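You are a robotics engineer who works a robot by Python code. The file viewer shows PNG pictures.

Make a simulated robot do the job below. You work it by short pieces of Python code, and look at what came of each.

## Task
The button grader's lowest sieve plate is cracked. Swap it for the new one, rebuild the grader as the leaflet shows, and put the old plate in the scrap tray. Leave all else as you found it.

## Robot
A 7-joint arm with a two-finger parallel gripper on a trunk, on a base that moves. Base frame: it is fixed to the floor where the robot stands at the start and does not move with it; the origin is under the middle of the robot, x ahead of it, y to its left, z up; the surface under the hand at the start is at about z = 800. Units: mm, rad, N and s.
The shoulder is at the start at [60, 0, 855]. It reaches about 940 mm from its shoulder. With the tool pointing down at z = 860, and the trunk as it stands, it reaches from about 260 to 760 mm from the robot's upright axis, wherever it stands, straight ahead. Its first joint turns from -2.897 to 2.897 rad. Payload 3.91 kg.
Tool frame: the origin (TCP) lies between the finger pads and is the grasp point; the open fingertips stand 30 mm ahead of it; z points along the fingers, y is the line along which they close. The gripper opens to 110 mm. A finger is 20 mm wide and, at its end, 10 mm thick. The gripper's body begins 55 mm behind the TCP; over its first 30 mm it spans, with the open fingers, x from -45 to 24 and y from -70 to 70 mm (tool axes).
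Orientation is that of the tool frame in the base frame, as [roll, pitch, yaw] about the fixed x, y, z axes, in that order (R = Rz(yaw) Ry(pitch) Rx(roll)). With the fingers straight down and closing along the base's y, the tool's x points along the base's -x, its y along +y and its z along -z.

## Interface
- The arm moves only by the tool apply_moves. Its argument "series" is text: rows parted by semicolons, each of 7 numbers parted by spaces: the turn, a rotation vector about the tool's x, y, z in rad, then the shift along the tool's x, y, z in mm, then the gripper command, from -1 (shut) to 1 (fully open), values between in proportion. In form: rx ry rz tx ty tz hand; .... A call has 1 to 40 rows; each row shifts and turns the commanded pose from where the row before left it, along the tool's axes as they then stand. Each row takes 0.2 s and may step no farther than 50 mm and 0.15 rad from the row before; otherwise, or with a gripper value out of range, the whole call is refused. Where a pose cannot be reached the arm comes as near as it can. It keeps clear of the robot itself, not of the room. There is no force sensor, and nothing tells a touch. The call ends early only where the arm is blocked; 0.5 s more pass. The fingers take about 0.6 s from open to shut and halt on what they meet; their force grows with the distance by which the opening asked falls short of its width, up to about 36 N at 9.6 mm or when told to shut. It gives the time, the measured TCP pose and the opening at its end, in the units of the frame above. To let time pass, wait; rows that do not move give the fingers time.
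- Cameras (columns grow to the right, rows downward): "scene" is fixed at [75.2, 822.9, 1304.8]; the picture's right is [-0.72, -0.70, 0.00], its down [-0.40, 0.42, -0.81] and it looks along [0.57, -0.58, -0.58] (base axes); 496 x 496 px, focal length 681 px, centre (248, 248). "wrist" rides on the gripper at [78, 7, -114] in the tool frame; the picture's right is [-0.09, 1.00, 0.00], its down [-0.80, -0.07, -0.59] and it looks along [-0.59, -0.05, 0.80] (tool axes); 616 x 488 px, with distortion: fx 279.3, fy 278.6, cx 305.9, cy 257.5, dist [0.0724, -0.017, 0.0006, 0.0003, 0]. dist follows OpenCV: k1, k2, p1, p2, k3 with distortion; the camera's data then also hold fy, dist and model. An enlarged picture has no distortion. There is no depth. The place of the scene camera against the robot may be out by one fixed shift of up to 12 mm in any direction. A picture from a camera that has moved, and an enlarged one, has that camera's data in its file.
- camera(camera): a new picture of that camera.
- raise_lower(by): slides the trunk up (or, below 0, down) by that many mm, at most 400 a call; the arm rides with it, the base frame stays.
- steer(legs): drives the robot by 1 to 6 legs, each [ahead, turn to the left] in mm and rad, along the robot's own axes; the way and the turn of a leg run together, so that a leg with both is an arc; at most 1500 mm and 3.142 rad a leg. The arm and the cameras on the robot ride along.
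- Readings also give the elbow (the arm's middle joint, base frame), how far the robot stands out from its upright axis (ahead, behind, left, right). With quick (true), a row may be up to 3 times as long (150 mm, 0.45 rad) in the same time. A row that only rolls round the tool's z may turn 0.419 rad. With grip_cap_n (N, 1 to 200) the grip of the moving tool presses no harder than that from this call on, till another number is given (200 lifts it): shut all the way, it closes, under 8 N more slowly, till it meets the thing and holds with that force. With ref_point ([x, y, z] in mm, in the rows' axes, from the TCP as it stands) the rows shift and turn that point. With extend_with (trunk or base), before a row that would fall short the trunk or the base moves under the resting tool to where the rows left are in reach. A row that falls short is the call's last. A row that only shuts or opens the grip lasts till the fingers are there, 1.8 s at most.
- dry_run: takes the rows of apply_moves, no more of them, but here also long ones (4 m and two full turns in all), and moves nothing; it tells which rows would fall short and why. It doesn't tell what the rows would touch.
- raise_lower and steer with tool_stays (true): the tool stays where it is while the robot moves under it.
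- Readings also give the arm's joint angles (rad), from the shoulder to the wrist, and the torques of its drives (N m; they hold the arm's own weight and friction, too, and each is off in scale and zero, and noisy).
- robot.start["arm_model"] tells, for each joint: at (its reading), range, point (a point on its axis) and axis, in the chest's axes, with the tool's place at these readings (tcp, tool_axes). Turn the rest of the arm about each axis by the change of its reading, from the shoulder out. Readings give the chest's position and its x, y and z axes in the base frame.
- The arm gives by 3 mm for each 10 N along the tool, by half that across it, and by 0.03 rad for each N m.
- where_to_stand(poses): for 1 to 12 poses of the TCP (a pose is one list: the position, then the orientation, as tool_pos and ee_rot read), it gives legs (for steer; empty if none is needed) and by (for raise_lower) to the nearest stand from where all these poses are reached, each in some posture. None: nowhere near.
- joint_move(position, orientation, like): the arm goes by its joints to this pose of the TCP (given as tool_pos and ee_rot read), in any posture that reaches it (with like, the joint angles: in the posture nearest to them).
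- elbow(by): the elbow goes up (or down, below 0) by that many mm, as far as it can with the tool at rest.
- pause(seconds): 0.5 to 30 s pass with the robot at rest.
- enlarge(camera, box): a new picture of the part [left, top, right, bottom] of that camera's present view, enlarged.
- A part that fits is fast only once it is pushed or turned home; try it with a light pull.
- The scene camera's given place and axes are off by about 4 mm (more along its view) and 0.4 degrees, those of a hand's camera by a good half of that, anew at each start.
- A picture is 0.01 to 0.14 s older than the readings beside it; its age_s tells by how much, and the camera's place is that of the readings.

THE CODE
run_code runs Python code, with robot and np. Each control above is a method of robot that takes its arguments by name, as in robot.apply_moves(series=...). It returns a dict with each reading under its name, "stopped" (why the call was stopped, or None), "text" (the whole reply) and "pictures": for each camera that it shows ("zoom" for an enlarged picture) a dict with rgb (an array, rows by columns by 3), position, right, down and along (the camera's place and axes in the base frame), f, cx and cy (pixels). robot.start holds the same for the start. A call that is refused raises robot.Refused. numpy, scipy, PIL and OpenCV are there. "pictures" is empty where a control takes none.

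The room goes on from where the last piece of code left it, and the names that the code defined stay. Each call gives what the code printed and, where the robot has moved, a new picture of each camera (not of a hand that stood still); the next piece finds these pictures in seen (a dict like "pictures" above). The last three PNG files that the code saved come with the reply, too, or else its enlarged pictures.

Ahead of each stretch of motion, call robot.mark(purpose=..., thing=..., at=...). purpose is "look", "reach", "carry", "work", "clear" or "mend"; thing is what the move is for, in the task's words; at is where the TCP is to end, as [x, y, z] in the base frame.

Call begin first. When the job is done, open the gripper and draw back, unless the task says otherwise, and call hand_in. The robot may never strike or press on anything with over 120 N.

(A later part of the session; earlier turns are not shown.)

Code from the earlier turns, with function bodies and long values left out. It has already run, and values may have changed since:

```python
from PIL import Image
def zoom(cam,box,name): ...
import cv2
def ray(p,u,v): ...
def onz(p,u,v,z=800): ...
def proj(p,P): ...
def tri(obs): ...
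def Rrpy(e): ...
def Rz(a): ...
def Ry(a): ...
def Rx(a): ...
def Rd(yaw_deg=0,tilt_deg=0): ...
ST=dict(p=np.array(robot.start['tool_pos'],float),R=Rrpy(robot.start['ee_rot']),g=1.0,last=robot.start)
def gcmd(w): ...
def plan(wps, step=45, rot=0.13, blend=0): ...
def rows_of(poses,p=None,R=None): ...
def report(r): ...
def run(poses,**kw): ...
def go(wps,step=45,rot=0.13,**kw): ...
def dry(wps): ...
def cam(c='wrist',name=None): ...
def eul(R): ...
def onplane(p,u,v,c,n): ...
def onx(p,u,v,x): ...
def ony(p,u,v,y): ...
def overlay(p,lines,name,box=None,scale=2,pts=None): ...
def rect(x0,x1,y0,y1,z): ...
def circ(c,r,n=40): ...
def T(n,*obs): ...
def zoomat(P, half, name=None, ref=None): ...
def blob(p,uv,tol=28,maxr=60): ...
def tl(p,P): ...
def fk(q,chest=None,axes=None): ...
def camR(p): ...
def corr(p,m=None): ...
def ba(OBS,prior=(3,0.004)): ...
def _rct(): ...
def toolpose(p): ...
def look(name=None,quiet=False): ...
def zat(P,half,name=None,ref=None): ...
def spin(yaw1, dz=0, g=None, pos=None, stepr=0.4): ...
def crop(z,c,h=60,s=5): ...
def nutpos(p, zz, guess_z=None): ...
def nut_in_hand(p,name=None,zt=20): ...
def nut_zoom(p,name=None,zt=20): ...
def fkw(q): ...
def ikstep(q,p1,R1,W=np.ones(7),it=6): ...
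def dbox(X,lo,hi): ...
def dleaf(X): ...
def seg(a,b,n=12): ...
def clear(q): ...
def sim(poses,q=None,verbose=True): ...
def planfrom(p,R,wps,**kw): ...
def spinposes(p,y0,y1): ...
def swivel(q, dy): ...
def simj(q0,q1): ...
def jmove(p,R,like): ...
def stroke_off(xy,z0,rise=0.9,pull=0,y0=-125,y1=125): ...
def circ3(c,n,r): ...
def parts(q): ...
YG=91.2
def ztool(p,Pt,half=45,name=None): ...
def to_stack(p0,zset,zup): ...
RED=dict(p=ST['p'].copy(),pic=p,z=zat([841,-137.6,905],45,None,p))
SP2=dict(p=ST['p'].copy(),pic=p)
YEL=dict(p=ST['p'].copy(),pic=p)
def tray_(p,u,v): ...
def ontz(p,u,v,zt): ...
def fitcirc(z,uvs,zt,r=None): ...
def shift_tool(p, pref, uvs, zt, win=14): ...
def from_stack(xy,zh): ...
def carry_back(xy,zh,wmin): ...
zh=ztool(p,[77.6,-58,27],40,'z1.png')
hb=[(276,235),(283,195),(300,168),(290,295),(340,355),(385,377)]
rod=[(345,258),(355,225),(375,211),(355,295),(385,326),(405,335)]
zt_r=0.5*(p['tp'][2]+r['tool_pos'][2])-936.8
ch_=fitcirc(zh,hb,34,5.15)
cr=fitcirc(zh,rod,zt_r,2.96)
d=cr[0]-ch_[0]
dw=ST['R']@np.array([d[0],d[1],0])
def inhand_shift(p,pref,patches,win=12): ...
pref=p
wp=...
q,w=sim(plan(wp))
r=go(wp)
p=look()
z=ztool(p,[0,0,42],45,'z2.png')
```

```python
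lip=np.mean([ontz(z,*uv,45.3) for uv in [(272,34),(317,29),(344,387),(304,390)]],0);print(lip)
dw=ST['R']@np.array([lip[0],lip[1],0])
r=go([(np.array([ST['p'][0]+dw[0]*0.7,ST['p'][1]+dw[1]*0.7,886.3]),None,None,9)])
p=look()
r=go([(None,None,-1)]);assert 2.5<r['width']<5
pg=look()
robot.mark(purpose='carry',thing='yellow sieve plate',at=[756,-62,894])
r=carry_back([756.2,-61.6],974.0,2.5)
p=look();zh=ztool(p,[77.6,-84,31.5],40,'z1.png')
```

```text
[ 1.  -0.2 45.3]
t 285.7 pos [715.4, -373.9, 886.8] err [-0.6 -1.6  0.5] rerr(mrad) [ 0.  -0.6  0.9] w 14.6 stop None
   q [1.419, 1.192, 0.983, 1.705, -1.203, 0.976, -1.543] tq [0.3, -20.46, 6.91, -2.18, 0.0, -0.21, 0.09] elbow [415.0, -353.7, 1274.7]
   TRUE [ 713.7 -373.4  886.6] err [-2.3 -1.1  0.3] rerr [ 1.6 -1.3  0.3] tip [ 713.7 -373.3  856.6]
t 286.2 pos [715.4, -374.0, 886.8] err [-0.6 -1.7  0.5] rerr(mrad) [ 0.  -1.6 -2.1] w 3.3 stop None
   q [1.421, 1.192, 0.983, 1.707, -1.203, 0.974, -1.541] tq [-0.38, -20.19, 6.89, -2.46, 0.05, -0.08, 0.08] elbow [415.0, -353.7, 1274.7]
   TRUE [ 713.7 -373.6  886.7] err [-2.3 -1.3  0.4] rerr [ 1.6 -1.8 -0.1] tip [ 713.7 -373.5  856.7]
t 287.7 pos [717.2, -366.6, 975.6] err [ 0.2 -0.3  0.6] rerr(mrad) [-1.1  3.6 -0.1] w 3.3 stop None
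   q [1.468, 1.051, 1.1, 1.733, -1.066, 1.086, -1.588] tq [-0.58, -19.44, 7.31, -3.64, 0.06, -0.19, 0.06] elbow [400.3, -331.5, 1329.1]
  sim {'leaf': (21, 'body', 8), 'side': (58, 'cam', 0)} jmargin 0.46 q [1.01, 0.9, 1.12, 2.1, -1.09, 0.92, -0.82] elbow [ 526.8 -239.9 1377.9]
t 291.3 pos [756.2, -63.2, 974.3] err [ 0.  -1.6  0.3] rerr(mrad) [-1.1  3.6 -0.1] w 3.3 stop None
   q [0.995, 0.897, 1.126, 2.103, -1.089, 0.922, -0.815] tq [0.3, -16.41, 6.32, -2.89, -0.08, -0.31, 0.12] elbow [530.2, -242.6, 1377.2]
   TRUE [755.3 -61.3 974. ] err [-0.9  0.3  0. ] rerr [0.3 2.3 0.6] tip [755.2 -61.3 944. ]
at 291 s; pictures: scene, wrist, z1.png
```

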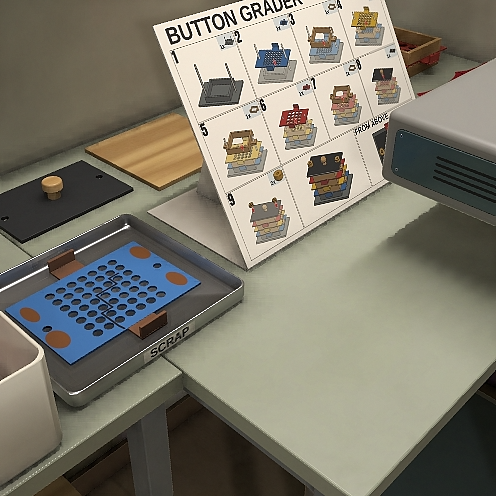

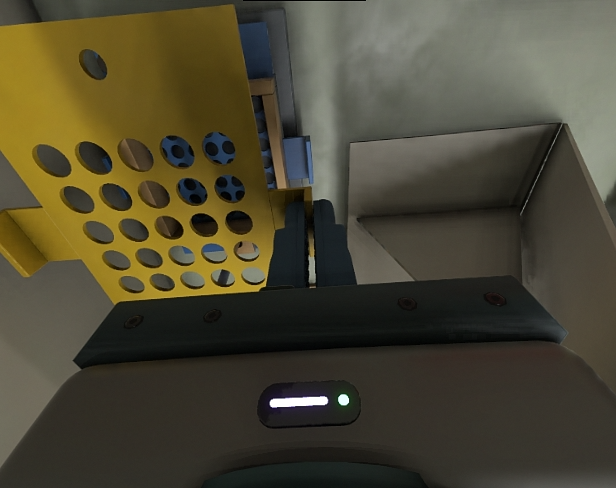

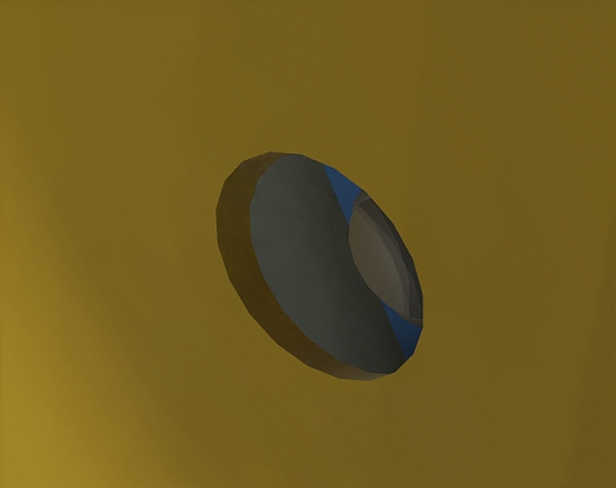

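```python
zt_r=0.5*(p['tp'][2]+r['tool_pos'][2])-936.8
hole=[(217,220),(275,152),(365,380),(423,305),(248,312),(372,200)]
rod=[(349,232),(354,205),(357,265),(378,298),(405,317)]
for zt in (30,31,32): print(zt,fitcirc(zh,hole,zt))
ch_=fitcirc(zh,hole,31);cr=fitcirc(zh,rod,zt_r,2.96);print(cr,zt_r)
d=cr[0]-ch_[0];dw=ST['R']@np.array([d[0],d[1],0]);print('move',dw)
```

```text
30 (array([ 76.6, -83.1]), 5.104753299450565)
31 (array([ 76.6, -83.7]), 5.140330324793696)
32 (array([ 76.6, -84.3]), 5.175907350136529)
(array([ 76.6, -82.6]), 0.11839436259651803) 37.35599486414242
move [-1.1 -0.1  0. ]
at 291 s; pictures: none, as the robot has not moved
```

```python
pref=p
r=go([([755.4,-61.6,972],None,None,2),([755.4,-61.6,961],None,None,2.5)])
p=look();za=ztool(p,[77.6,-84,31.5],40,'z1.png');print(inhand_shift(p,pref,[(22,240),(50,160),(130,280)]))
```

```text
t 293.2 pos [755.2, -62.3, 962.7] err [-0.2 -0.7  1.7] rerr(mrad) [-1.1  3.6 -0.1] w 3.3 stop None
   q [0.981, 0.911, 1.096, 2.107, -1.115, 0.899, -0.799] tq [-0.03, -16.35, 6.39, -3.28, 0.02, -0.18, 0.06] elbow [532.8, -241.1, 1377.7]
   TRUE [754.3 -62.8 962.6] err [-1.1 -1.2  1.6] rerr [ 1.4  0.9 -0.1] tip [754.3 -62.8 932.6]
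[(0, 0, 0.99), (0, 0, 1.0), (0, 0, 1.0)]
at 293 s; pictures: scene, wrist, z1.png
```

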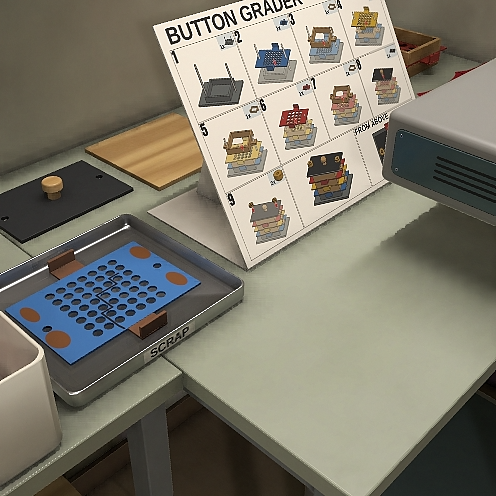

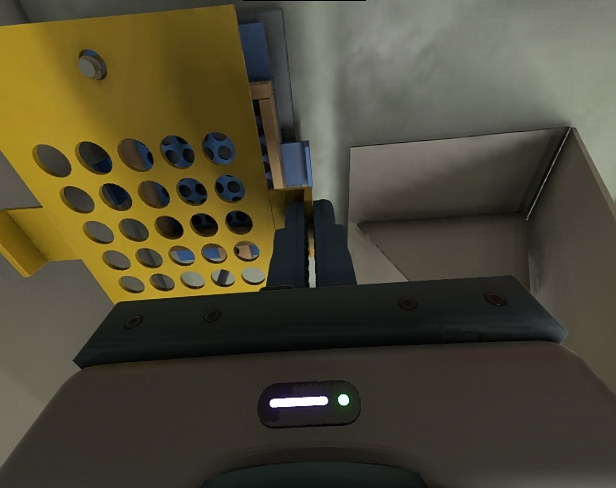

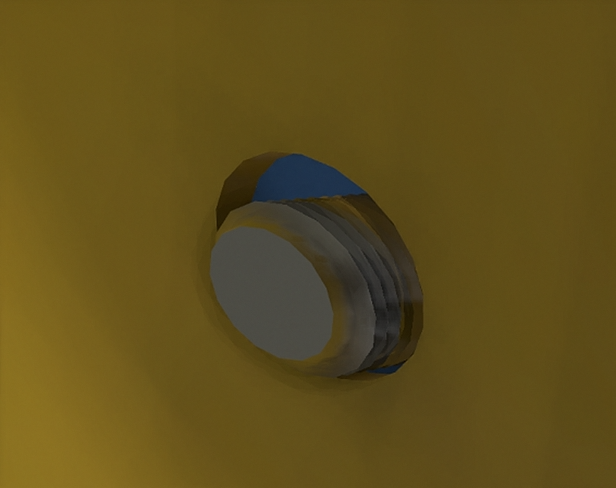

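```python
r=go([([755.4,-61.2,905],None,None,9),([755.4,-61.2,893.0],None,None,4)])
p=look();print(inhand_shift(p,pref,[(22,240),(50,160),(130,280)]))
robot.mark(purpose='clear',thing='yellow sieve plate',at=[755,-61,925])
r=go([(None,None,gcmd(14))])
r=go([([755.4,-61.2,925],None,None,16)])
p=look('z1.png')
robot.mark(purpose='reach',thing='second spacer',at=list(SP2['park']))
wp=[([752,-125,935],Rd(YG),gcmd(18)),([744,-320,915],None,None),([742,-368,903],None,None,20),([742,-371.8,896],None,None,8)]
q,w=sim(plan(wp));assert min(v[0] for v in w.values())>12
r=go(wp);p=look();z=ztool(p,[0,0,43],60,'z2.png')
```

```text
t 295.6 pos [755.9, -61.5, 891.8] err [ 0.5 -0.3 -1.2] rerr(mrad) [-1.   0.6  0.9] w 3.3 stop None
   q [0.899, 1.026, 0.958, 2.101, -1.297, 0.813, -0.681] tq [0.13, -16.77, 6.32, -1.81, 0.04, -0.12, 0.07] elbow [568.1, -247.1, 1330.6]
   TRUE [753.  -62.5 893.5] err [-2.4 -1.3  0.5] rerr [ 0.8 -1.  -1.3] tip [753.  -62.5 863.5]
[(-7, -6, 0.97), (0, 1, 0.92), (0, 0, 0.86)]
t 296.1 pos [756.0, -61.6, 891.6] err [ 0.6 -0.4 -1.4] rerr(mrad) [-1.  -0.6  0.9] w 14.4 stop None
   q [0.899, 1.028, 0.958, 2.101, -1.297, 0.813, -0.681] tq [-0.13, -16.77, 6.04, -1.86, 0.07, -0.12, 0.06] elbow [568.1, -247.1, 1330.6]
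t 297.0 pos [754.8, -61.5, 926.7] err [-0.6 -0.3  1.7] rerr(mrad) [-1.  -0.6  0.9] w 14.4 stop None
   q [0.934, 0.965, 1.019, 2.11, -1.208, 0.846, -0.737] tq [0.23, -16.03, 6.02, -2.33, 0.13, -0.07, 0.05] elbow [548.1, -243.6, 1353.9]
   TRUE [753.8 -62.3 926.8] err [-1.6 -1.1  1.8] rerr [ 0.6 -2.1  1.2] tip [753.9 -62.3 896.8]
  sim {'leaf': (29, 'body', 0), 'side': (30, 'cam', 10)} jmargin 0.47 q [1.36, 1.18, 0.96, 1.63, -1.13, 0.99, -1.57] elbow [ 440.3 -343.1 1280.1]
t 299.5 pos [742.0, -372.5, 895.8] err [ 0.  -0.7 -0.2] rerr(mrad) [1.  0.6 0.9] w 18.6 stop None
   q [1.349, 1.178, 0.963, 1.634, -1.14, 0.988, -1.569] tq [-0.13, -20.97, 6.87, -2.66, -0.03, -0.23, 0.1] elbow [440.5, -344.1, 1283.2]
   TRUE [ 739.8 -372.2  895.4] err [-2.2 -0.4 -0.6] rerr [ 2.  -0.7  0.8] tip [ 739.8 -372.2  865.4]
at 299 s; pictures: scene, wrist, z1.png, z2.png
```

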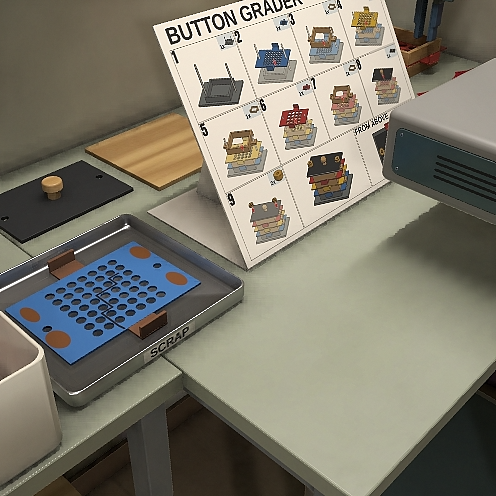

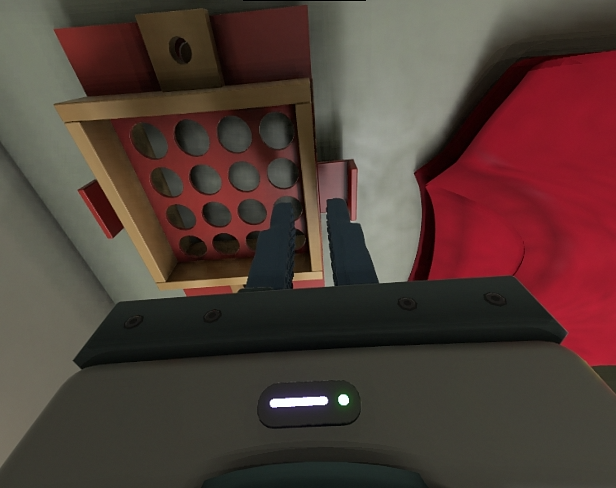

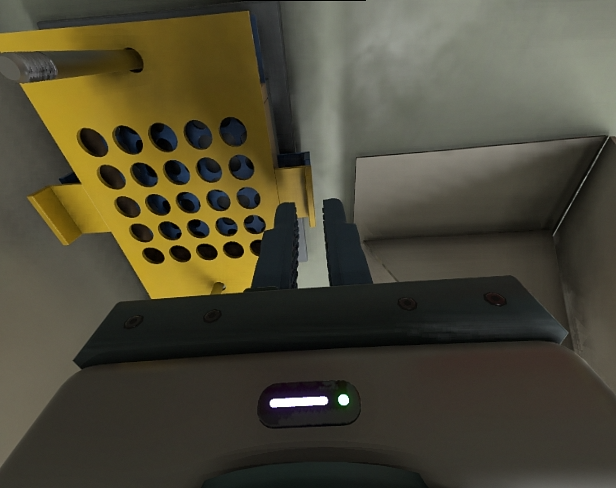

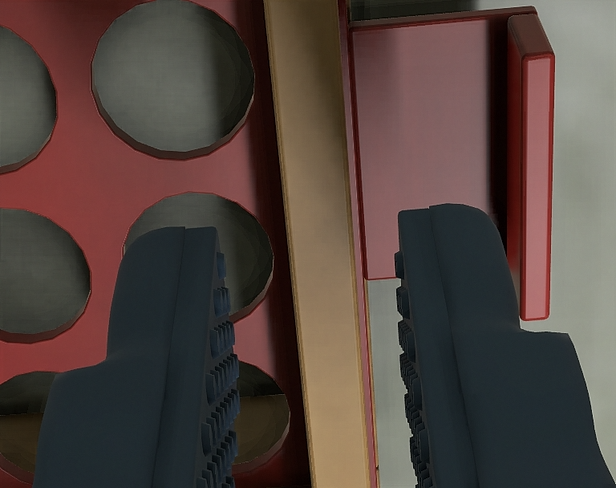

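```python
wl=np.mean([ontz(z,*uv,42.5) for uv in [(289,243),(353,240)]],0);print(wl)
r=go([(np.array([ST['p'][0]-wl[1]*0.7,-372.6,862.0]),None,None,9)])
p=look()
r=go([(None,None,-1)]);assert 6<r['width']<8
pg=look()
robot.mark(purpose='carry',thing='second spacer',at=[782,-62,897])
r=carry_back([782.4,-61.8],973.5,6)
p=look();zh=ztool(p,[77.6,-58,27],40,'z1.png')
```

```text
[ 0.8  1.1 42.5]
t 300.6 pos [740.8, -372.0, 863.2] err [-0.4  0.6  1.2] rerr(mrad) [1.  0.6 0.9] w 18.6 stop None
   q [1.335, 1.229, 0.929, 1.623, -1.185, 0.951, -1.55] tq [-0.57, -21.1, 6.79, -2.65, -0.03, -0.22, 0.13] elbow [447.1, -351.2, 1260.5]
   TRUE [ 739.2 -372.9  863.4] err [-2.  -0.3  1.4] rerr [ 0.3 -0.2 -0.1] tip [ 739.2 -372.9  833.4]
t 301.1 pos [740.7, -372.1, 863.2] err [-0.5  0.5  1.2] rerr(mrad) [1.  0.6 0.9] w 6.8 stop None
   q [1.335, 1.229, 0.929, 1.623, -1.185, 0.951, -1.552] tq [-0.21, -21.4, 6.87, -2.37, 0.04, -0.25, 0.06] elbow [447.1, -351.2, 1260.5]
   TRUE [ 739.1 -373.1  863.4] err [-2.1 -0.5  1.4] rerr [ 0.  -0.  -0.2] tip [ 739.1 -373.1  833.4]
t 302.8 pos [742.6, -365.3, 976.3] err [0.4 1.3 1.3] rerr(mrad) [0.9 2.6 0.9] w 6.8 stop None
   q [1.396, 1.058, 1.073, 1.66, -1.037, 1.096, -1.602] tq [-0.37, -20.18, 7.45, -3.83, 0.11, -0.12, 0.05] elbow [422.7, -331.9, 1324.8]
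  sim {'leaf': (47, 'body', 8), 'side': (57, 'cam', 0)} jmargin 0.55 q [0.95, 0.91, 1.09, 2.02, -1.06, 0.93, -0.86] elbow [ 542.5 -232.3 1371.7]
t 306.5 pos [782.6, -60.9, 973.4] err [ 0.2  0.9 -0.1] rerr(mrad) [0.9 2.6 0.9] w 6.8 stop None
   q [0.932, 0.909, 1.08, 2.014, -1.051, 0.929, -0.864] tq [-0.12, -16.88, 6.47, -3.39, -0.05, -0.26, 0.1] elbow [545.7, -230.6, 1371.5]
   TRUE [781.7 -62.3 973.3] err [-0.7 -0.5 -0.2] rerr [0.6 2.4 1.5] tip [781.6 -62.3 943.3]
at 307 s; pictures: scene, wrist, z1.png
```

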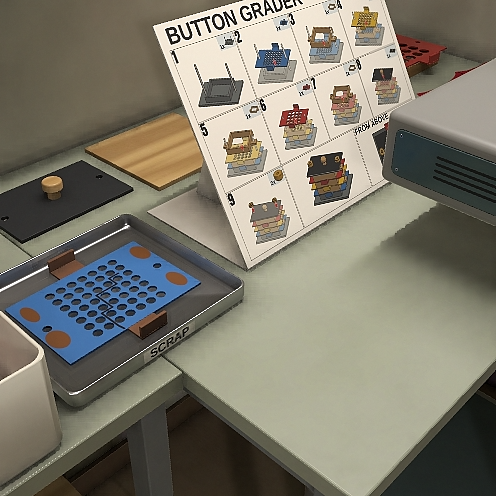

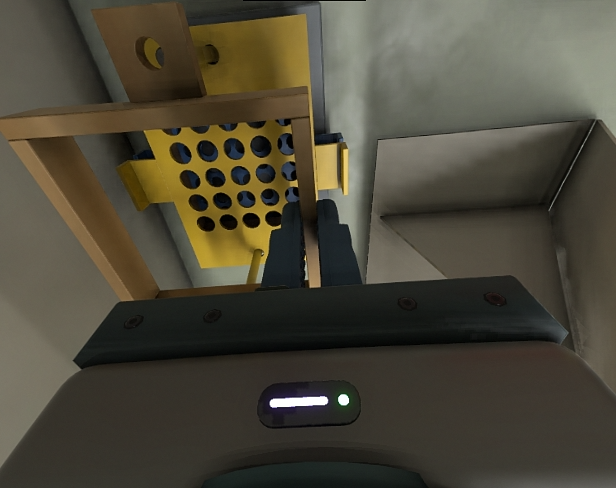

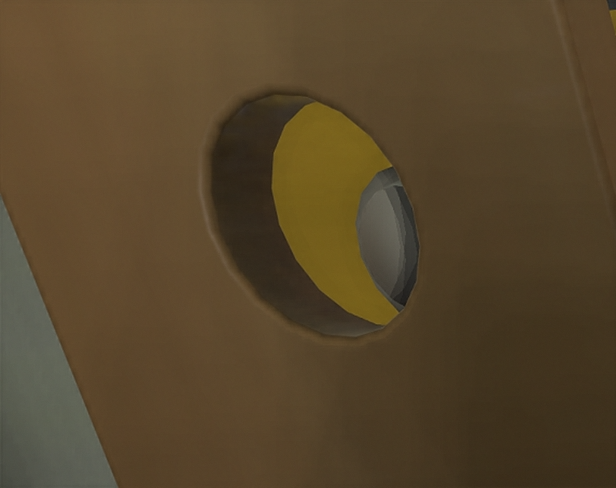

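```python
zt_r=0.5*(p['tp'][2]+r['tool_pos'][2])-936.8
hb=[(272,180),(279,138),(298,110),(287,240),(338,302),(382,324)]
rod=[(357,232),(363,203),(380,187),(365,268),(390,297)]
ch_=fitcirc(zh,hb,35.3,5.15);cr=fitcirc(zh,rod,zt_r,2.96);print(ch_,cr,zt_r)
d=cr[0]-ch_[0];dw=ST['R']@np.array([d[0],d[1],0]);print('move',dw)
```

```text
(array([ 78.7, -57.7]), 0.05086930033564574) (array([ 76.9, -56.6]), 0.05717139006113703) 36.567226410416424
move [-1.1  1.8  0. ]
at 307 s; pictures: none, as the robot has not moved
```

```python
pref=p
r=go([([781.5,-59.9,973.0],None,None),([781.5,-59.9,972.5],None,None),([781.5,-59.9,961],None,None,2.5)])
p=look();za=ztool(p,[77.6,-58,27],40,'z1.png');print(inhand_shift(p,pref,[(22,134),(122,287),(150,105)]))
```

```text
t 308.4 pos [781.0, -61.0, 961.2] err [-0.5 -1.1  0.2] rerr(mrad) [0.9 2.6 0.9] w 6.8 stop None
   q [0.923, 0.93, 1.066, 2.025, -1.086, 0.915, -0.838] tq [-0.56, -16.78, 6.1, -2.96, -0.06, -0.23, 0.12] elbow [548.3, -231.6, 1368.2]
   TRUE [781.  -61.  962.2] err [-0.5 -1.1  1.2] rerr [1.5 0.9 1.1] tip [781.  -61.  932.2]
[(0, 0, 0.99), (0, 0, 0.99), (0, 0, 0.99)]
at 308 s; pictures: scene, wrist, z1.png
```

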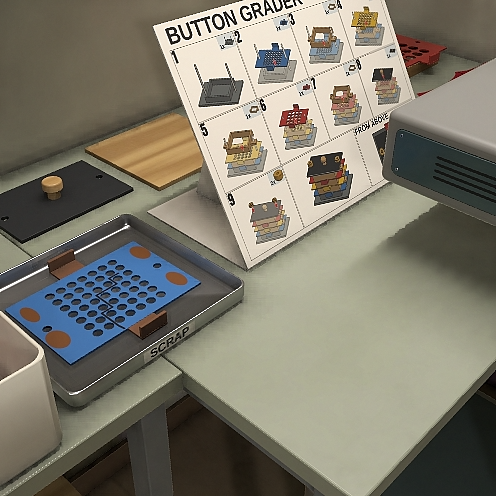

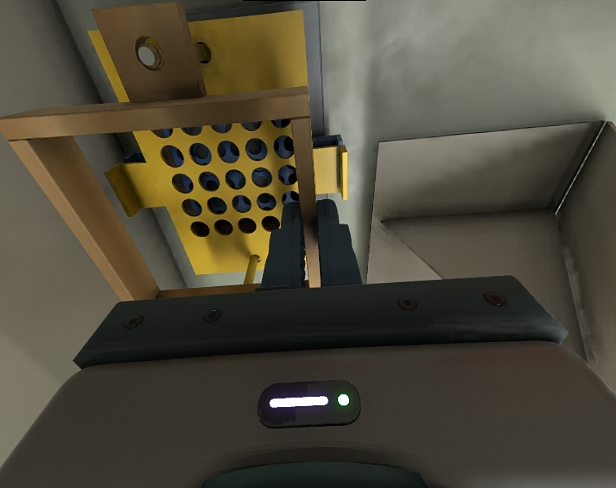

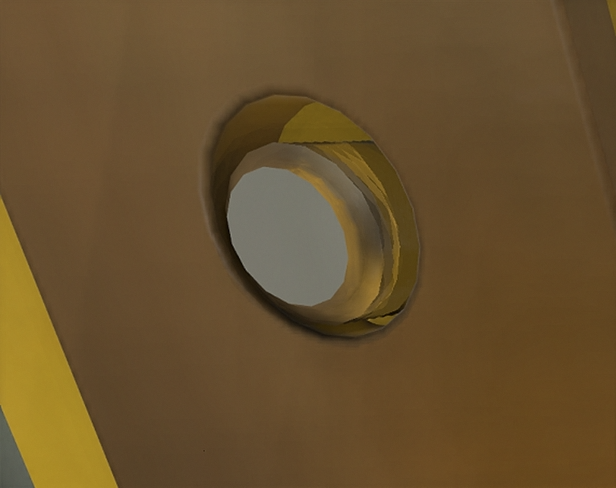

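```python
r=go([([781.8,-59.7,909],None,None,9),([781.8,-59.7,897.5],None,None,4)])
p=look();print(inhand_shift(p,pref,[(22,134),(122,287),(150,105)]))
robot.mark(purpose='clear',thing='second spacer',at=[782,-60,935])
r=go([(None,None,gcmd(18))])
r=go([([781.8,-60,934],None,None,18)])
p=look('z1.png')
robot.mark(purpose='reach',thing='red sieve plate',at=list(RED['park']))
wp=[([768,-125,945],Rd(YG),gcmd(15)),([722,-320,910],None,None),([715.5,-368,894],None,None,20),([715.3,-371.2,887],None,None,8)]
q,w=sim(plan(wp));assert min(v[0] for v in w.values())>12
r=go(wp);p=look();z=ztool(p,[0,0,45],45,'z2.png')
```

```text
t 310.6 pos [781.2, -60.5, 898.9] err [-0.6 -0.8  1.4] rerr(mrad) [1.  0.6 0.9] w 6.8 stop None
   q [0.848, 1.028, 0.942, 2.012, -1.218, 0.826, -0.754] tq [0.13, -17.0, 6.07, -1.78, 0.15, -0.16, 0.04] elbow [577.8, -235.3, 1332.0]
   TRUE [780.3 -59.3 898.1] err [-1.5  0.4  0.6] rerr [2.6 1.5 0.9] tip [780.3 -59.2 868.1]
[(0, 0, 0.95), (-1, -1, 0.95), (3, 0, 0.99)]
t 311.2 pos [782.5, -59.7, 897.0] err [ 0.7  0.  -0.5] rerr(mrad) [ 2.9  2.7 -0.1] w 17.9 stop None
   q [0.846, 1.03, 0.939, 2.012, -1.22, 0.826, -0.754] tq [-0.36, -18.21, 5.99, -2.17, -0.01, -0.17, 0.1] elbow [579.8, -235.1, 1328.3]
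t 312.4 pos [780.2, -60.1, 934.1] err [-1.6 -0.1  0.1] rerr(mrad) [ 1.   0.6 -0.1] w 17.9 stop None
   q [0.887, 0.962, 1.004, 2.021, -1.133, 0.867, -0.81] tq [0.13, -17.11, 5.87, -2.32, -0.03, -0.23, 0.12] elbow [563.4, -234.6, 1353.0]
   TRUE [780.1 -61.1 934.5] err [-1.7 -1.1  0.5] rerr [3.7 1.2 0.6] tip [780.  -60.9 904.5]
  sim {'leaf': (44, 'body', 0), 'side': (31, 'cam', 10)} jmargin 0.54 q [1.4, 1.14, 0.92, 1.71, -1.14, 0.92, -1.57] elbow [ 425.6 -343.5 1290.2]
t 315.1 pos [715.1, -371.0, 886.0] err [-0.2  0.2 -1. ] rerr(mrad) [ 2.9  2.7 -0.1] w 14.9 stop None
   q [1.389, 1.148, 0.925, 1.709, -1.141, 0.93, -1.569] tq [-0.49, -20.98, 6.7, -2.38, -0.05, -0.24, 0.12] elbow [425.2, -342.7, 1287.0]
   TRUE [ 713.2 -371.5  886. ] err [-2.1 -0.3 -1. ] rerr [4.5 2.  2.1] tip [ 713.1 -371.3  856. ]
at 315 s; pictures: scene, wrist, z1.png, z2.png
```

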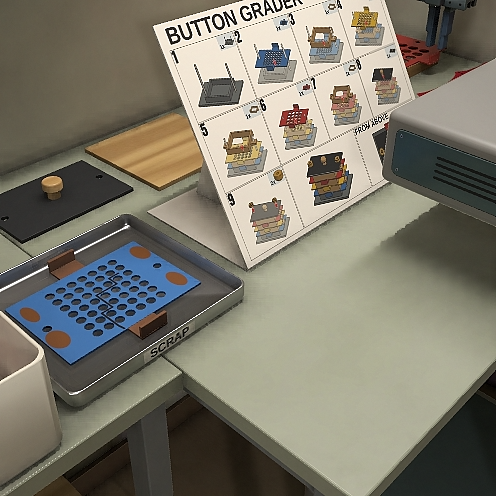

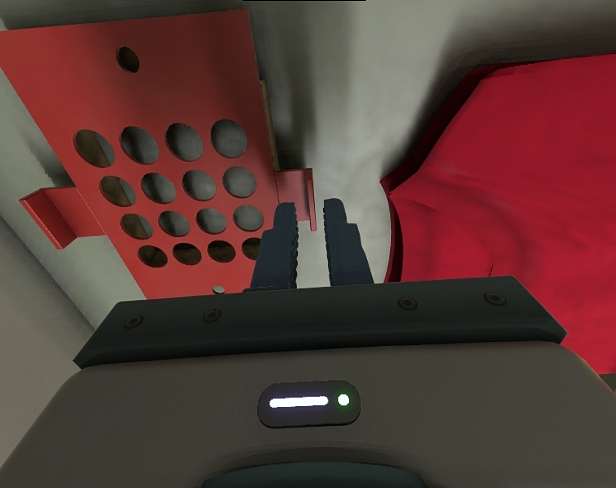

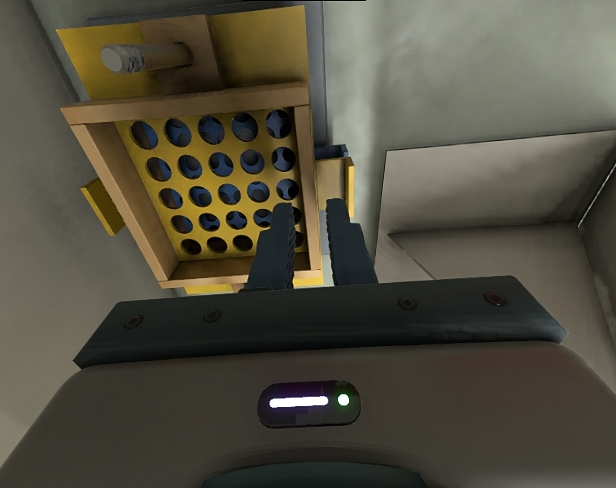

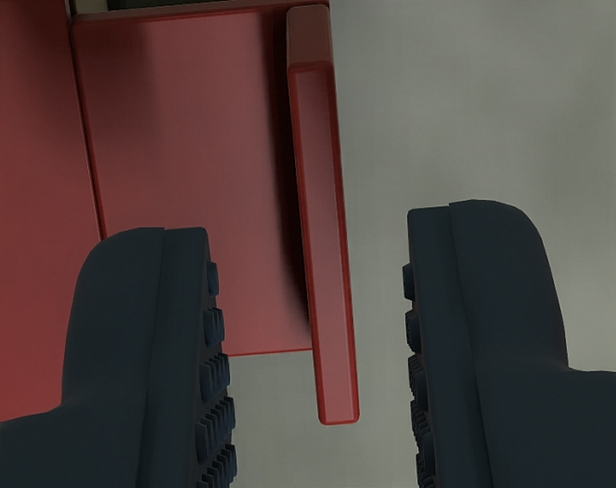

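```python
lip=np.mean([ontz(z,*uv,44.2) for uv in [(287,66),(333,62),(359,422),(320,425)]],0);print(lip)
dw=ST['R']@np.array([lip[0],lip[1],0])
r=go([(np.array([ST['p'][0]+dw[0]*0.7,ST['p'][1]+dw[1]*0.7,858.6]),None,None,9)])
p=look()
r=go([(None,None,-1)]);assert 2.5<r['width']<5
pg=look()
robot.mark(purpose='carry',thing='red sieve plate',at=[755.5,-61,922])
r=carry_back([755.4,-60.8],974.5,2.5)
p=look();zh=ztool(p,[77.6,-84,31.5],40,'z1.png')
```

```text
[-0.6  1.1 44.2]
t 316.4 pos [713.8, -371.8, 858.8] err [-0.7 -1.   0.2] rerr(mrad) [ 2.9  2.7 -0.1] w 14.9 stop None
   q [1.374, 1.196, 0.894, 1.695, -1.183, 0.899, -1.55] tq [-0.89, -21.17, 6.52, -2.08, -0.02, -0.25, 0.12] elbow [430.8, -353.0, 1271.6]
   TRUE [ 713.5 -373.2  858.9] err [-1.1 -2.3  0.3] rerr [ 2.9  0.9 -0.1] tip [ 713.4 -373.1  828.9]
t 317.0 pos [714.1, -371.6, 858.8] err [-0.4 -0.8  0.2] rerr(mrad) [ 0.9  2.6 -0.1] w 3.0 stop None
   q [1.372, 1.194, 0.894, 1.695, -1.185, 0.899, -1.548] tq [-0.18, -21.17, 6.22, -2.13, -0.03, -0.25, 0.12] elbow [432.7, -348.3, 1269.0]
   TRUE [ 713.8 -373.   858.9] err [-0.8 -2.2  0.3] rerr [ 1.6  1.  -0.1] tip [ 713.7 -372.9  828.9]
t 318.7 pos [715.6, -366.5, 975.2] err [ 0.1 -1.7  0.2] rerr(mrad) [3.9 5.7 0.9] w 3.0 stop None
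   q [1.443, 1.005, 1.042, 1.737, -1.007, 1.042, -1.621] tq [-0.69, -19.45, 6.96, -3.9, 0.1, -0.17, 0.05] elbow [404.3, -325.5, 1343.1]
  sim {'leaf': (20, 'body', 8), 'side': (59, 'cam', 0)} jmargin 0.46 q [0.97, 0.84, 1.06, 2.11, -1.03, 0.86, -0.85] elbow [ 527.9 -223.6 1393.3]
t 322.6 pos [757.3, -60.1, 974.2] err [ 1.9  0.7 -0.3] rerr(mrad) [ 1.   0.6 -1.1] w 3.0 stop None
   q [0.963, 0.855, 1.072, 2.105, -1.047, 0.869, -0.843] tq [0.24, -16.39, 5.99, -3.06, -0.06, -0.29, 0.1] elbow [528.6, -228.9, 1391.8]
   TRUE [755.2 -60.4 972.8] err [-0.2  0.4 -1.7] rerr [ 2.9 -0.8 -0.9] tip [755.3 -60.4 942.8]
at 323 s; pictures: scene, wrist, z1.png
```

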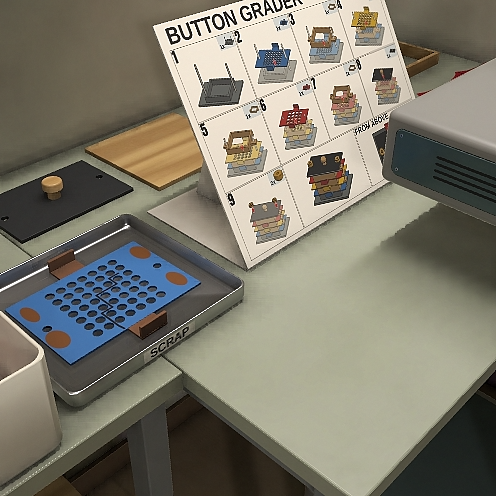

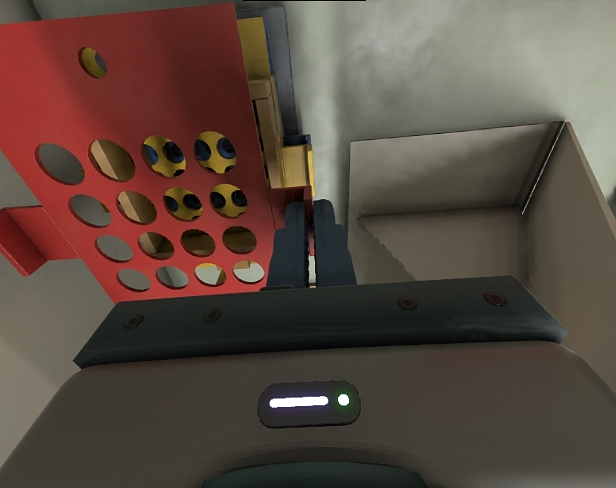

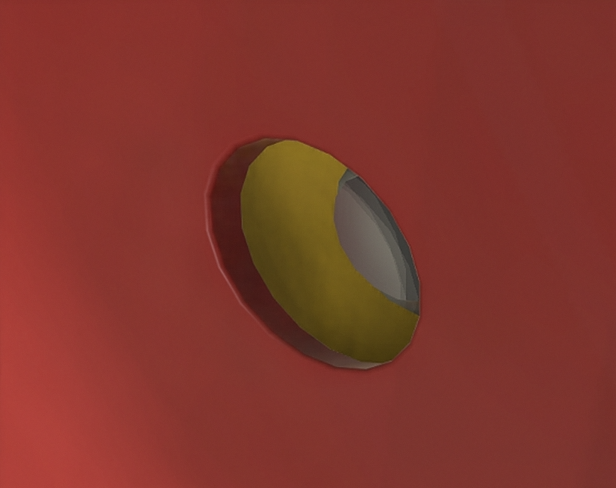

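```python
zt_r=0.5*(p['tp'][2]+r['tool_pos'][2])-936.8
hb=[(241,205),(248,170),(270,146),(258,265),(310,333),(365,361)]
rod=[(334,212),(340,186),(343,247),(367,280),(400,301)]
ch_=fitcirc(zh,hb,34,5.15);cr=fitcirc(zh,rod,zt_r,2.96);print(ch_,cr,zt_r)
d=cr[0]-ch_[0];dw=ST['R']@np.array([d[0],d[1],0]);print('move',dw)
assert np.linalg.norm(dw)<2.5
tg=ST['p']+dw*0.85
pref=p
r=go([([tg[0],tg[1],973],None,None),([tg[0],tg[1],961],None,None,2.5)])
p=look();za=ztool(p,[77.6,-84,31.5],40,'z1.png');print(inhand_shift(p,pref,[(22,215),(60,163),(130,280)]))
```

```text
(array([ 77.2, -83.8]), 0.08916896143964248) (array([ 77.6, -82.5]), 0.07841618809924311) 36.71693551716157
move [-1.3 -0.4  0. ]
t 324.1 pos [754.4, -60.0, 961.2] err [0.1 1.2 0.2] rerr(mrad) [ 1.   0.6 -1.1] w 3.0 stop None
   q [0.946, 0.871, 1.042, 2.11, -1.075, 0.846, -0.822] tq [-0.26, -16.4, 5.99, -2.88, -0.06, -0.28, 0.12] elbow [536.4, -230.0, 1385.0]
   TRUE [754.4 -59.6 960.1] err [ 0.1  1.5 -0.9] rerr [ 3.9 -0.1 -0.7] tip [754.4 -59.5 930.1]
[(0, 0, 0.99), (-2, -2, 0.95), (0, 0, 0.99)]
at 324 s; pictures: scene, wrist, z1.png
```

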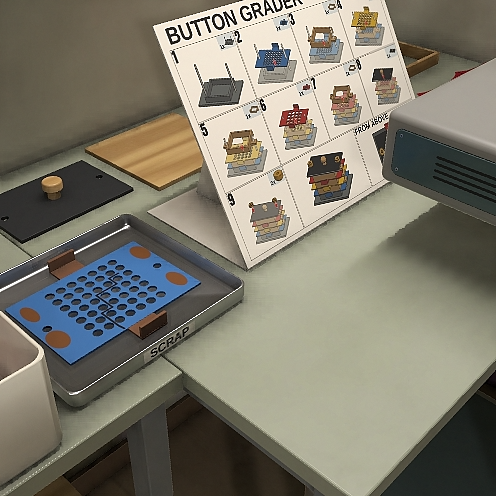

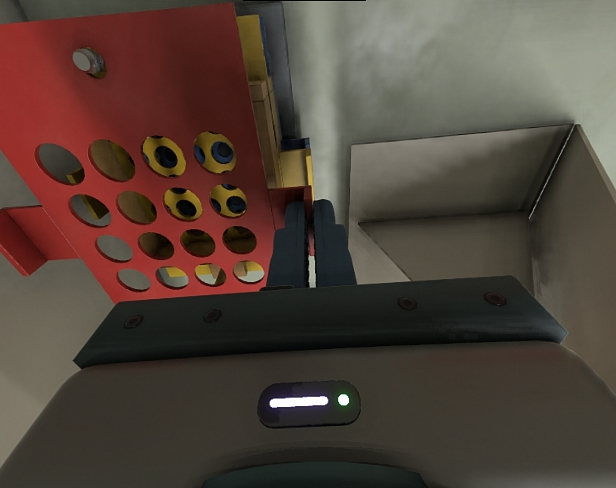

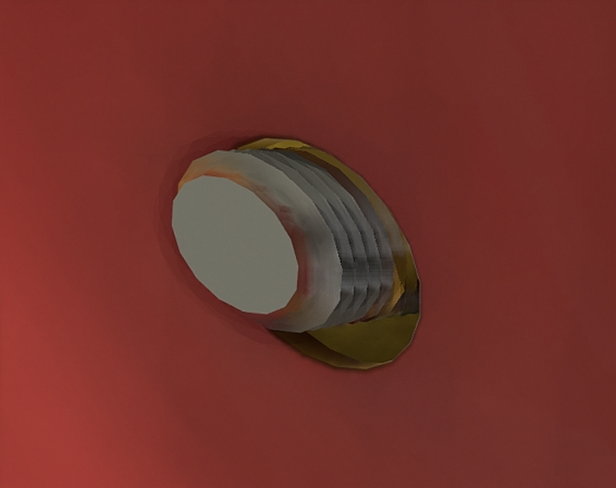

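```python
r=go([([754.8,-61.6,933],None,None,9),([754.8,-61.6,921.2],None,None,4)])
p=look()
robot.mark(purpose='clear',thing='red sieve plate',at=[755,-61,953])
r=go([(None,None,gcmd(14))])
r=go([([755,-61.5,953],None,None,16)])
p=look('z1.png')
robot.mark(purpose='reach',thing='top spacer',at=[740,-372,834])
wp=[([752,-125,960],Rd(YG),gcmd(18)),([743,-320,895],None,None),([740.3,-368,875],None,None,20),([740.2,-371.5,868],None,None,8)]
q,w=sim(plan(wp));assert min(v[0] for v in w.values())>12
r=go(wp);p=look();z=ztool(p,[0,0,43],60,'z2.png')
```

```text
t 325.9 pos [755.2, -62.1, 922.0] err [ 0.4 -0.5  0.8] rerr(mrad) [ 2.   0.6 -1.1] w 3.0 stop None
   q [0.897, 0.939, 0.958, 2.107, -1.178, 0.792, -0.757] tq [0.05, -16.92, 5.72, -2.11, -0.05, -0.27, 0.12] elbow [554.9, -230.8, 1363.3]
   TRUE [754.8 -61.9 921.9] err [-0.  -0.3  0.7] rerr [ 2.2  0.5 -0.6] tip [754.8 -61.9 891.9]
t 326.4 pos [755.1, -62.2, 921.8] err [ 0.3 -0.6  0.6] rerr(mrad) [ 2.   0.6 -1.1] w 14.3 stop None
   q [0.897, 0.939, 0.958, 2.107, -1.178, 0.792, -0.757] tq [-0.03, -17.13, 5.55, -2.1, -0.03, -0.24, 0.13] elbow [554.9, -230.8, 1363.3]
t 327.3 pos [755.1, -61.2, 954.5] err [0.1 0.3 1.5] rerr(mrad) [ 2.   0.6 -1.1] w 14.3 stop None
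   q [0.935, 0.881, 1.023, 2.108, -1.093, 0.833, -0.813] tq [0.14, -16.27, 5.86, -2.82, 0.13, -0.06, 0.06] elbow [539.0, -230.2, 1380.5]
   TRUE [754.2 -62.4 953. ] err [-0.8 -0.9  0. ] rerr [ 1.4  0.7 -1.1] tip [754.2 -62.4 923. ]
  sim {'leaf': (22, 'body', 0), 'side': (30, 'cam', 10)} jmargin 0.47 q [1.33, 1.19, 0.89, 1.62, -1.13, 0.92, -1.57] elbow [ 451.4 -342.3 1272.2]
t 329.8 pos [740.1, -372.2, 869.1] err [-0.1 -0.7  1.1] rerr(mrad) [ 2.   0.6 -1.1] w 18.3 stop None
   q [1.316, 1.192, 0.89, 1.628, -1.129, 0.922, -1.573] tq [-0.12, -21.79, 6.34, -2.48, -0.05, -0.23, 0.12] elbow [449.1, -341.6, 1272.0]
   TRUE [ 738.1 -370.7  867.7] err [-2.1  0.8 -0.3] rerr [ 3.6 -1.5 -1. ] tip [ 738.2 -370.6  837.7]
at 330 s; pictures: scene, wrist, z1.png, z2.png
```

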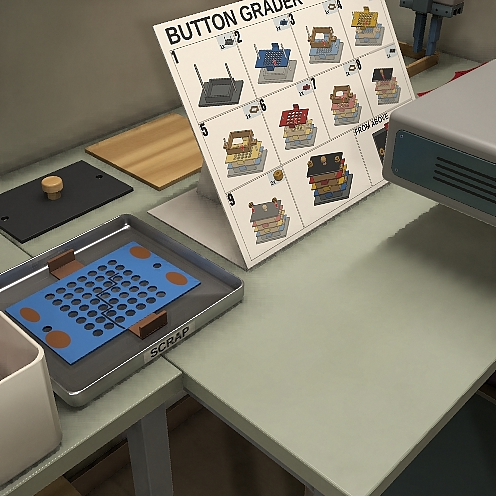

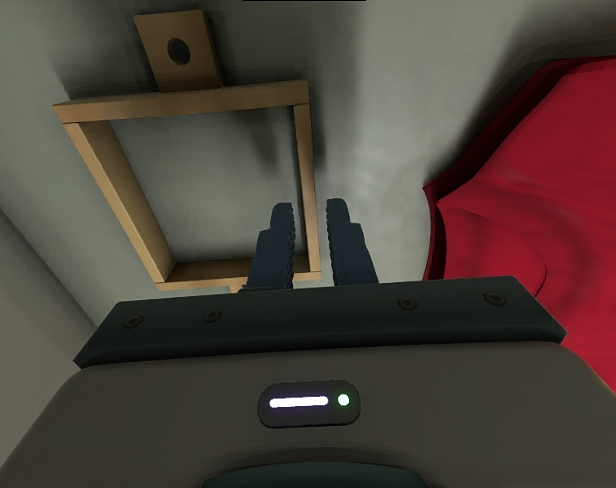

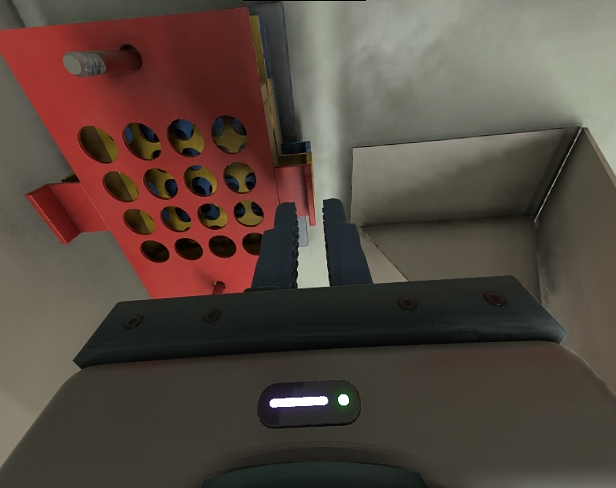

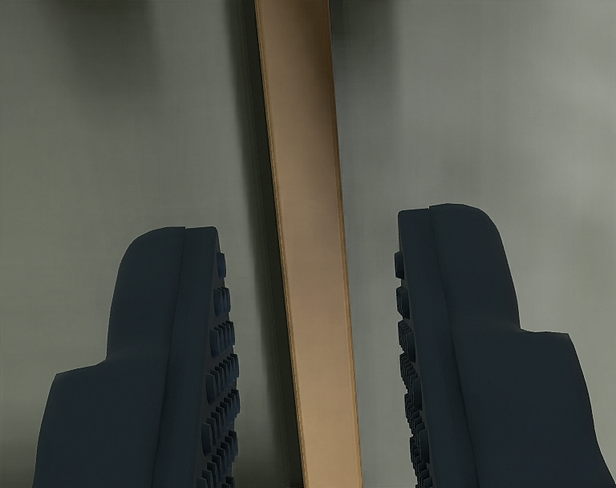

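```python
r=go([(np.array([740.2,-371.8,833.8]),None,None,9)])
p=look()
r=go([(None,None,-1)]);assert 6<r['width']<8
pg=look()
robot.mark(purpose='carry',thing='top spacer',at=[782,-61,925])
r=carry_back([781.8,-60.8],974.5,6)
p=look();zh=ztool(p,[77.6,-58,27],40,'z1.png')
```

```text
t 331.0 pos [740.3, -372.4, 833.2] err [ 0.1 -0.6 -0.6] rerr(mrad) [ 2.   0.6 -1.1] w 18.3 stop None
   q [1.288, 1.246, 0.84, 1.6, -1.164, 0.874, -1.562] tq [-0.23, -21.95, 6.35, -2.39, 0.02, -0.19, 0.11] elbow [462.3, -348.5, 1251.4]
   TRUE [ 739.  -373.1  832.2] err [-1.2 -1.3 -1.6] rerr [ 3.2 -0.3 -2. ] tip [ 739.  -373.   802.2]
t 331.6 pos [740.2, -372.4, 833.2] err [ 0.  -0.6 -0.6] rerr(mrad) [ 2.   0.6 -1.1] w 7.2 stop None
   q [1.288, 1.246, 0.84, 1.6, -1.164, 0.874, -1.562] tq [-0.04, -21.72, 6.54, -2.53, 0.14, -0.1, 0.04] elbow [462.3, -348.5, 1251.4]
   TRUE [ 738.9 -373.2  832.1] err [-1.3 -1.4 -1.7] rerr [ 2.9 -0.3 -2.1] tip [ 738.9 -373.1  802.1]
t 333.4 pos [742.9, -363.9, 974.4] err [ 1.7  1.9 -0.6] rerr(mrad) [ 2.   0.6 -1.1] w 7.2 stop None
   q [1.372, 1.031, 1.023, 1.66, -0.995, 1.058, -1.62] tq [-0.09, -20.06, 6.91, -4.1, 0.09, -0.11, 0.06] elbow [430.0, -323.7, 1333.6]
  sim {'leaf': (46, 'body', 8), 'side': (58, 'cam', 0)} jmargin 0.55 q [0.93, 0.87, 1.04, 2.02, -1.01, 0.89, -0.89] elbow [ 543.1 -220.3 1383.3]
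t 337.3 pos [782.5, -61.3, 974.2] err [ 0.7 -0.5 -0.3] rerr(mrad) [ 2.   0.6 -1.1] w 7.2 stop None
   q [0.908, 0.869, 1.038, 2.016, -1.005, 0.89, -0.892] tq [-0.4, -16.46, 5.72, -3.31, -0.03, -0.27, 0.13] elbow [544.2, -218.8, 1384.0]
   TRUE [781.7 -60.6 974.8] err [-0.1  0.2  0.3] rerr [ 2.6  1.3 -0.6] tip [781.6 -60.5 944.8]
at 337 s; pictures: scene, wrist, z1.png
```

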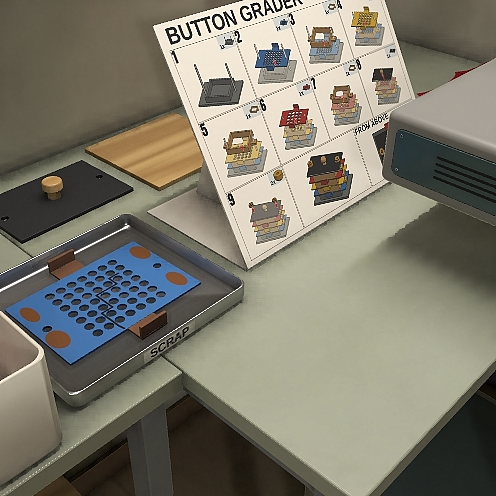

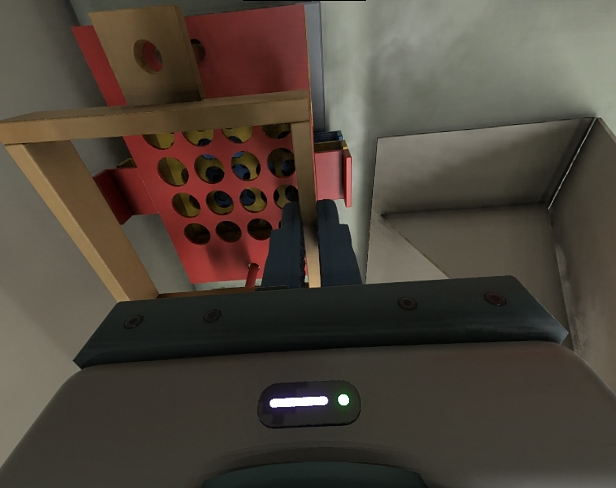

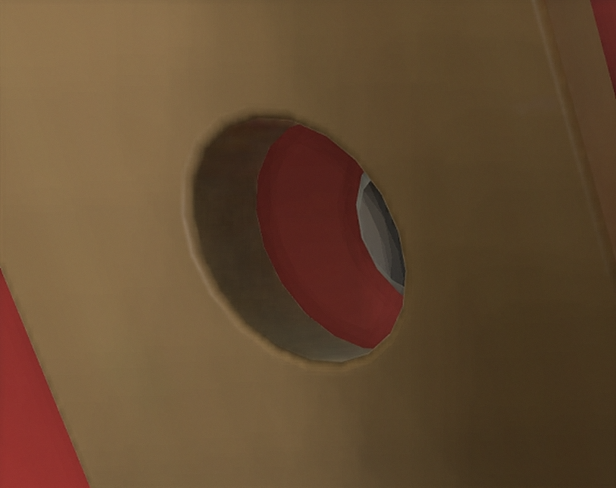

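```python
zt_r=0.5*(p['tp'][2]+r['tool_pos'][2])-936.8
hb=[(257,200),(264,163),(284,132),(272,262),(322,326),(365,349)]
rod=[(357,207),(362,181),(364,243),(385,276)]
ch_=fitcirc(zh,hb,32.9,5.15);cr=fitcirc(zh,rod,zt_r,2.96);print(ch_,cr,zt_r)
d=cr[0]-ch_[0];dw=ST['R']@np.array([d[0],d[1],0]);print('move',dw)
assert np.linalg.norm(dw)<2.5
tg=ST['p']+dw*0.85
pref=p
r=go([([tg[0],tg[1],972.5],None,None),([tg[0],tg[1],959],None,None,2.5)])
p=look();za=ztool(p,[77.6,-58,27],40,'z1.png');print(inhand_shift(p,pref,[(22,137),(122,287),(150,108)]))
```

```text
(array([ 77.7, -57.9]), 0.07949399739078622) (array([ 77.8, -56.8]), 0.07407631681152749) 37.698816421506535
move [-1.1 -0.1  0. ]
t 339.0 pos [783.0, -61.6, 958.9] err [ 2.1 -0.7 -0.1] rerr(mrad) [ 2.   0.6 -1.1] w 7.2 stop None
   q [0.894, 0.902, 1.014, 2.019, -1.051, 0.871, -0.864] tq [-0.3, -17.07, 6.04, -2.78, -0.03, -0.24, 0.12] elbow [552.5, -225.4, 1374.3]
   TRUE [781.3 -60.9 958.7] err [ 0.4 -0.  -0.3] rerr [ 3.1  2.6 -1.4] tip [781.2 -60.8 928.7]
[(0, 0, 0.99), (0, 0, 0.99), (0, 0, 0.97)]
at 339 s; pictures: scene, wrist, z1.png
```

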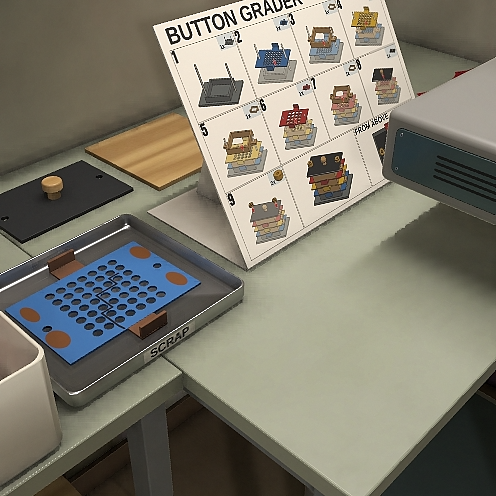

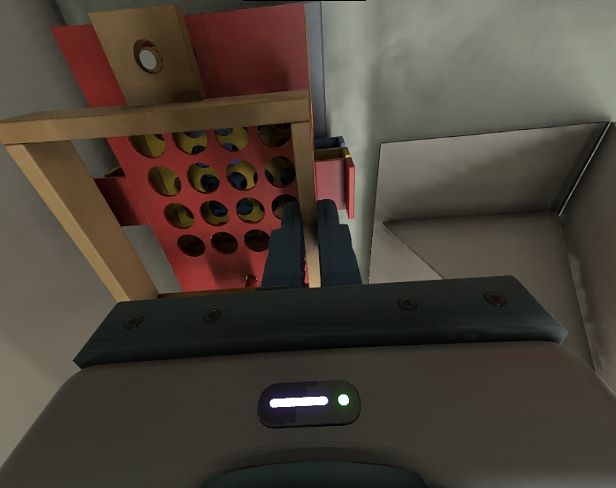

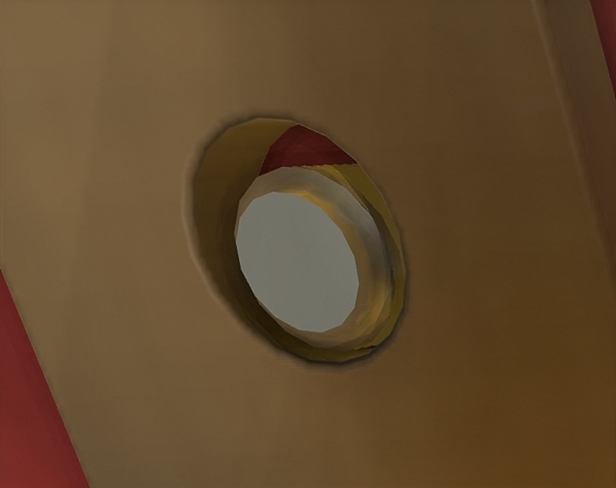

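```python
r=go([([781.2,-60.6,935],None,None,9),([781.2,-60.6,923.2],None,None,4)])
p=look()
robot.mark(purpose='clear',thing='top spacer',at=[781,-60,962])
r=go([(None,None,gcmd(18))])
r=go([([781.2,-60.6,962],None,None,19)])
p=look('z1.png')
wpL=[([800,0,985],Rd(91),gcmd(30)),([822,100,975],None,None),([833,200,900],None,gcmd(42)),([835,300,885],None,None),([835,415,882],None,None),([835,425,878],None,None,10)]
q,w=sim(plan(wpL,step=25))
back=[([835,425,841],None,None),([835,425,868],None,None),([835,300,885],None,None),([835,195,912],None,None),([838,140,986],None,None),([839.5,-60,986],None,None)]
sim(planfrom([835,425,878],Rd(91),back,step=25),q)
q1=swivel(r['joint angles'],-25);print(fkw(q1)[0][3]-fkw(r['joint angles'])[0][3]);q,w=sim(plan(wpL,step=25),q1);sim(planfrom([835,425,878],Rd(91),back,step=25),q)
```

```text
t 340.5 pos [781.8, -61.8, 923.7] err [ 0.6 -1.2  0.5] rerr(mrad) [ 2.   0.6 -1.1] w 7.2 stop None
   q [0.846, 0.953, 0.937, 2.016, -1.121, 0.813, -0.819] tq [-0.67, -18.2, 5.74, -2.59, -0.05, -0.36, 0.17] elbow [569.7, -225.6, 1354.8]
   TRUE [781.3 -62.1 923.2] err [ 0.1 -1.5  0. ] rerr [ 4.2 -0.6  1.3] tip [781.4 -62.  893.2]
t 341.1 pos [781.8, -61.6, 923.7] err [ 0.6 -1.   0.5] rerr(mrad) [ 2.   0.6 -1.1] w 18.3 stop None
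   q [0.845, 0.953, 0.935, 2.016, -1.121, 0.813, -0.817] tq [-0.04, -17.96, 5.81, -2.4, -0.02, -0.22, 0.12] elbow [568.8, -224.1, 1357.0]
t 342.2 pos [781.2, -59.8, 960.9] err [ 0.   0.8 -1.1] rerr(mrad) [ 2.   0.6 -1.1] w 18.3 stop None
   q [0.895, 0.892, 1.016, 2.023, -1.04, 0.869, -0.867] tq [-0.62, -16.43, 5.7, -3.31, 0.08, -0.08, 0.04] elbow [549.8, -222.6, 1375.9]
   TRUE [780.9 -61.1 962.7] err [-0.3 -0.5  0.7] rerr [ 3.3 -0.6  0.1] tip [781.  -61.  932.7]
  sim {'shelf': (27, 'elb', 19), 'brk': (55, 'elb', 20), 'leaf': (55, 'body', 0), 'back': (61, 'body', 25)} jmargin 0.56 q [-0.28, 1.34, 0.91, 1.11, -1.03, 1.12, -0.4] elbow [ 684.5  136.1 1216.4]
  sim {'shelf': (28, 'elb', 8), 'brk': (58, 'elb', 7), 'brk2': (50, 'wrist', 18), 'leaf': (60, 'elb', 1), 'back': (56, 'body', 25)} jmargin 0.65 q [0.84, 0.94, 1.04, 1.81, -0.97, 1.0, -0.97] elbow [ 571.9 -212.7 1361.3]
[ -2.4 -25.8 -26. ]
  sim {'shelf': (43, 'elb', 20), 'leaf': (55, 'body', 0), 'back': (61, 'body', 25)} jmargin 0.56 q [-0.25, 1.39, 1.01, 1.11, -1.13, 1.18, -0.37] elbow [ 689.9  127.3 1202.6]
  sim {'shelf': (44, 'elb', 8), 'brk2': (49, 'wrist', 18), 'leaf': (46, 'elb', 1), 'back': (56, 'body', 25)} jmargin 0.61 q [0.89, 1.02, 1.14, 1.81, -1.07, 1.09, -0.91] elbow [ 571.  -233.9 1338.1]
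at 342 s; pictures: scene, wrist, z1.png
```

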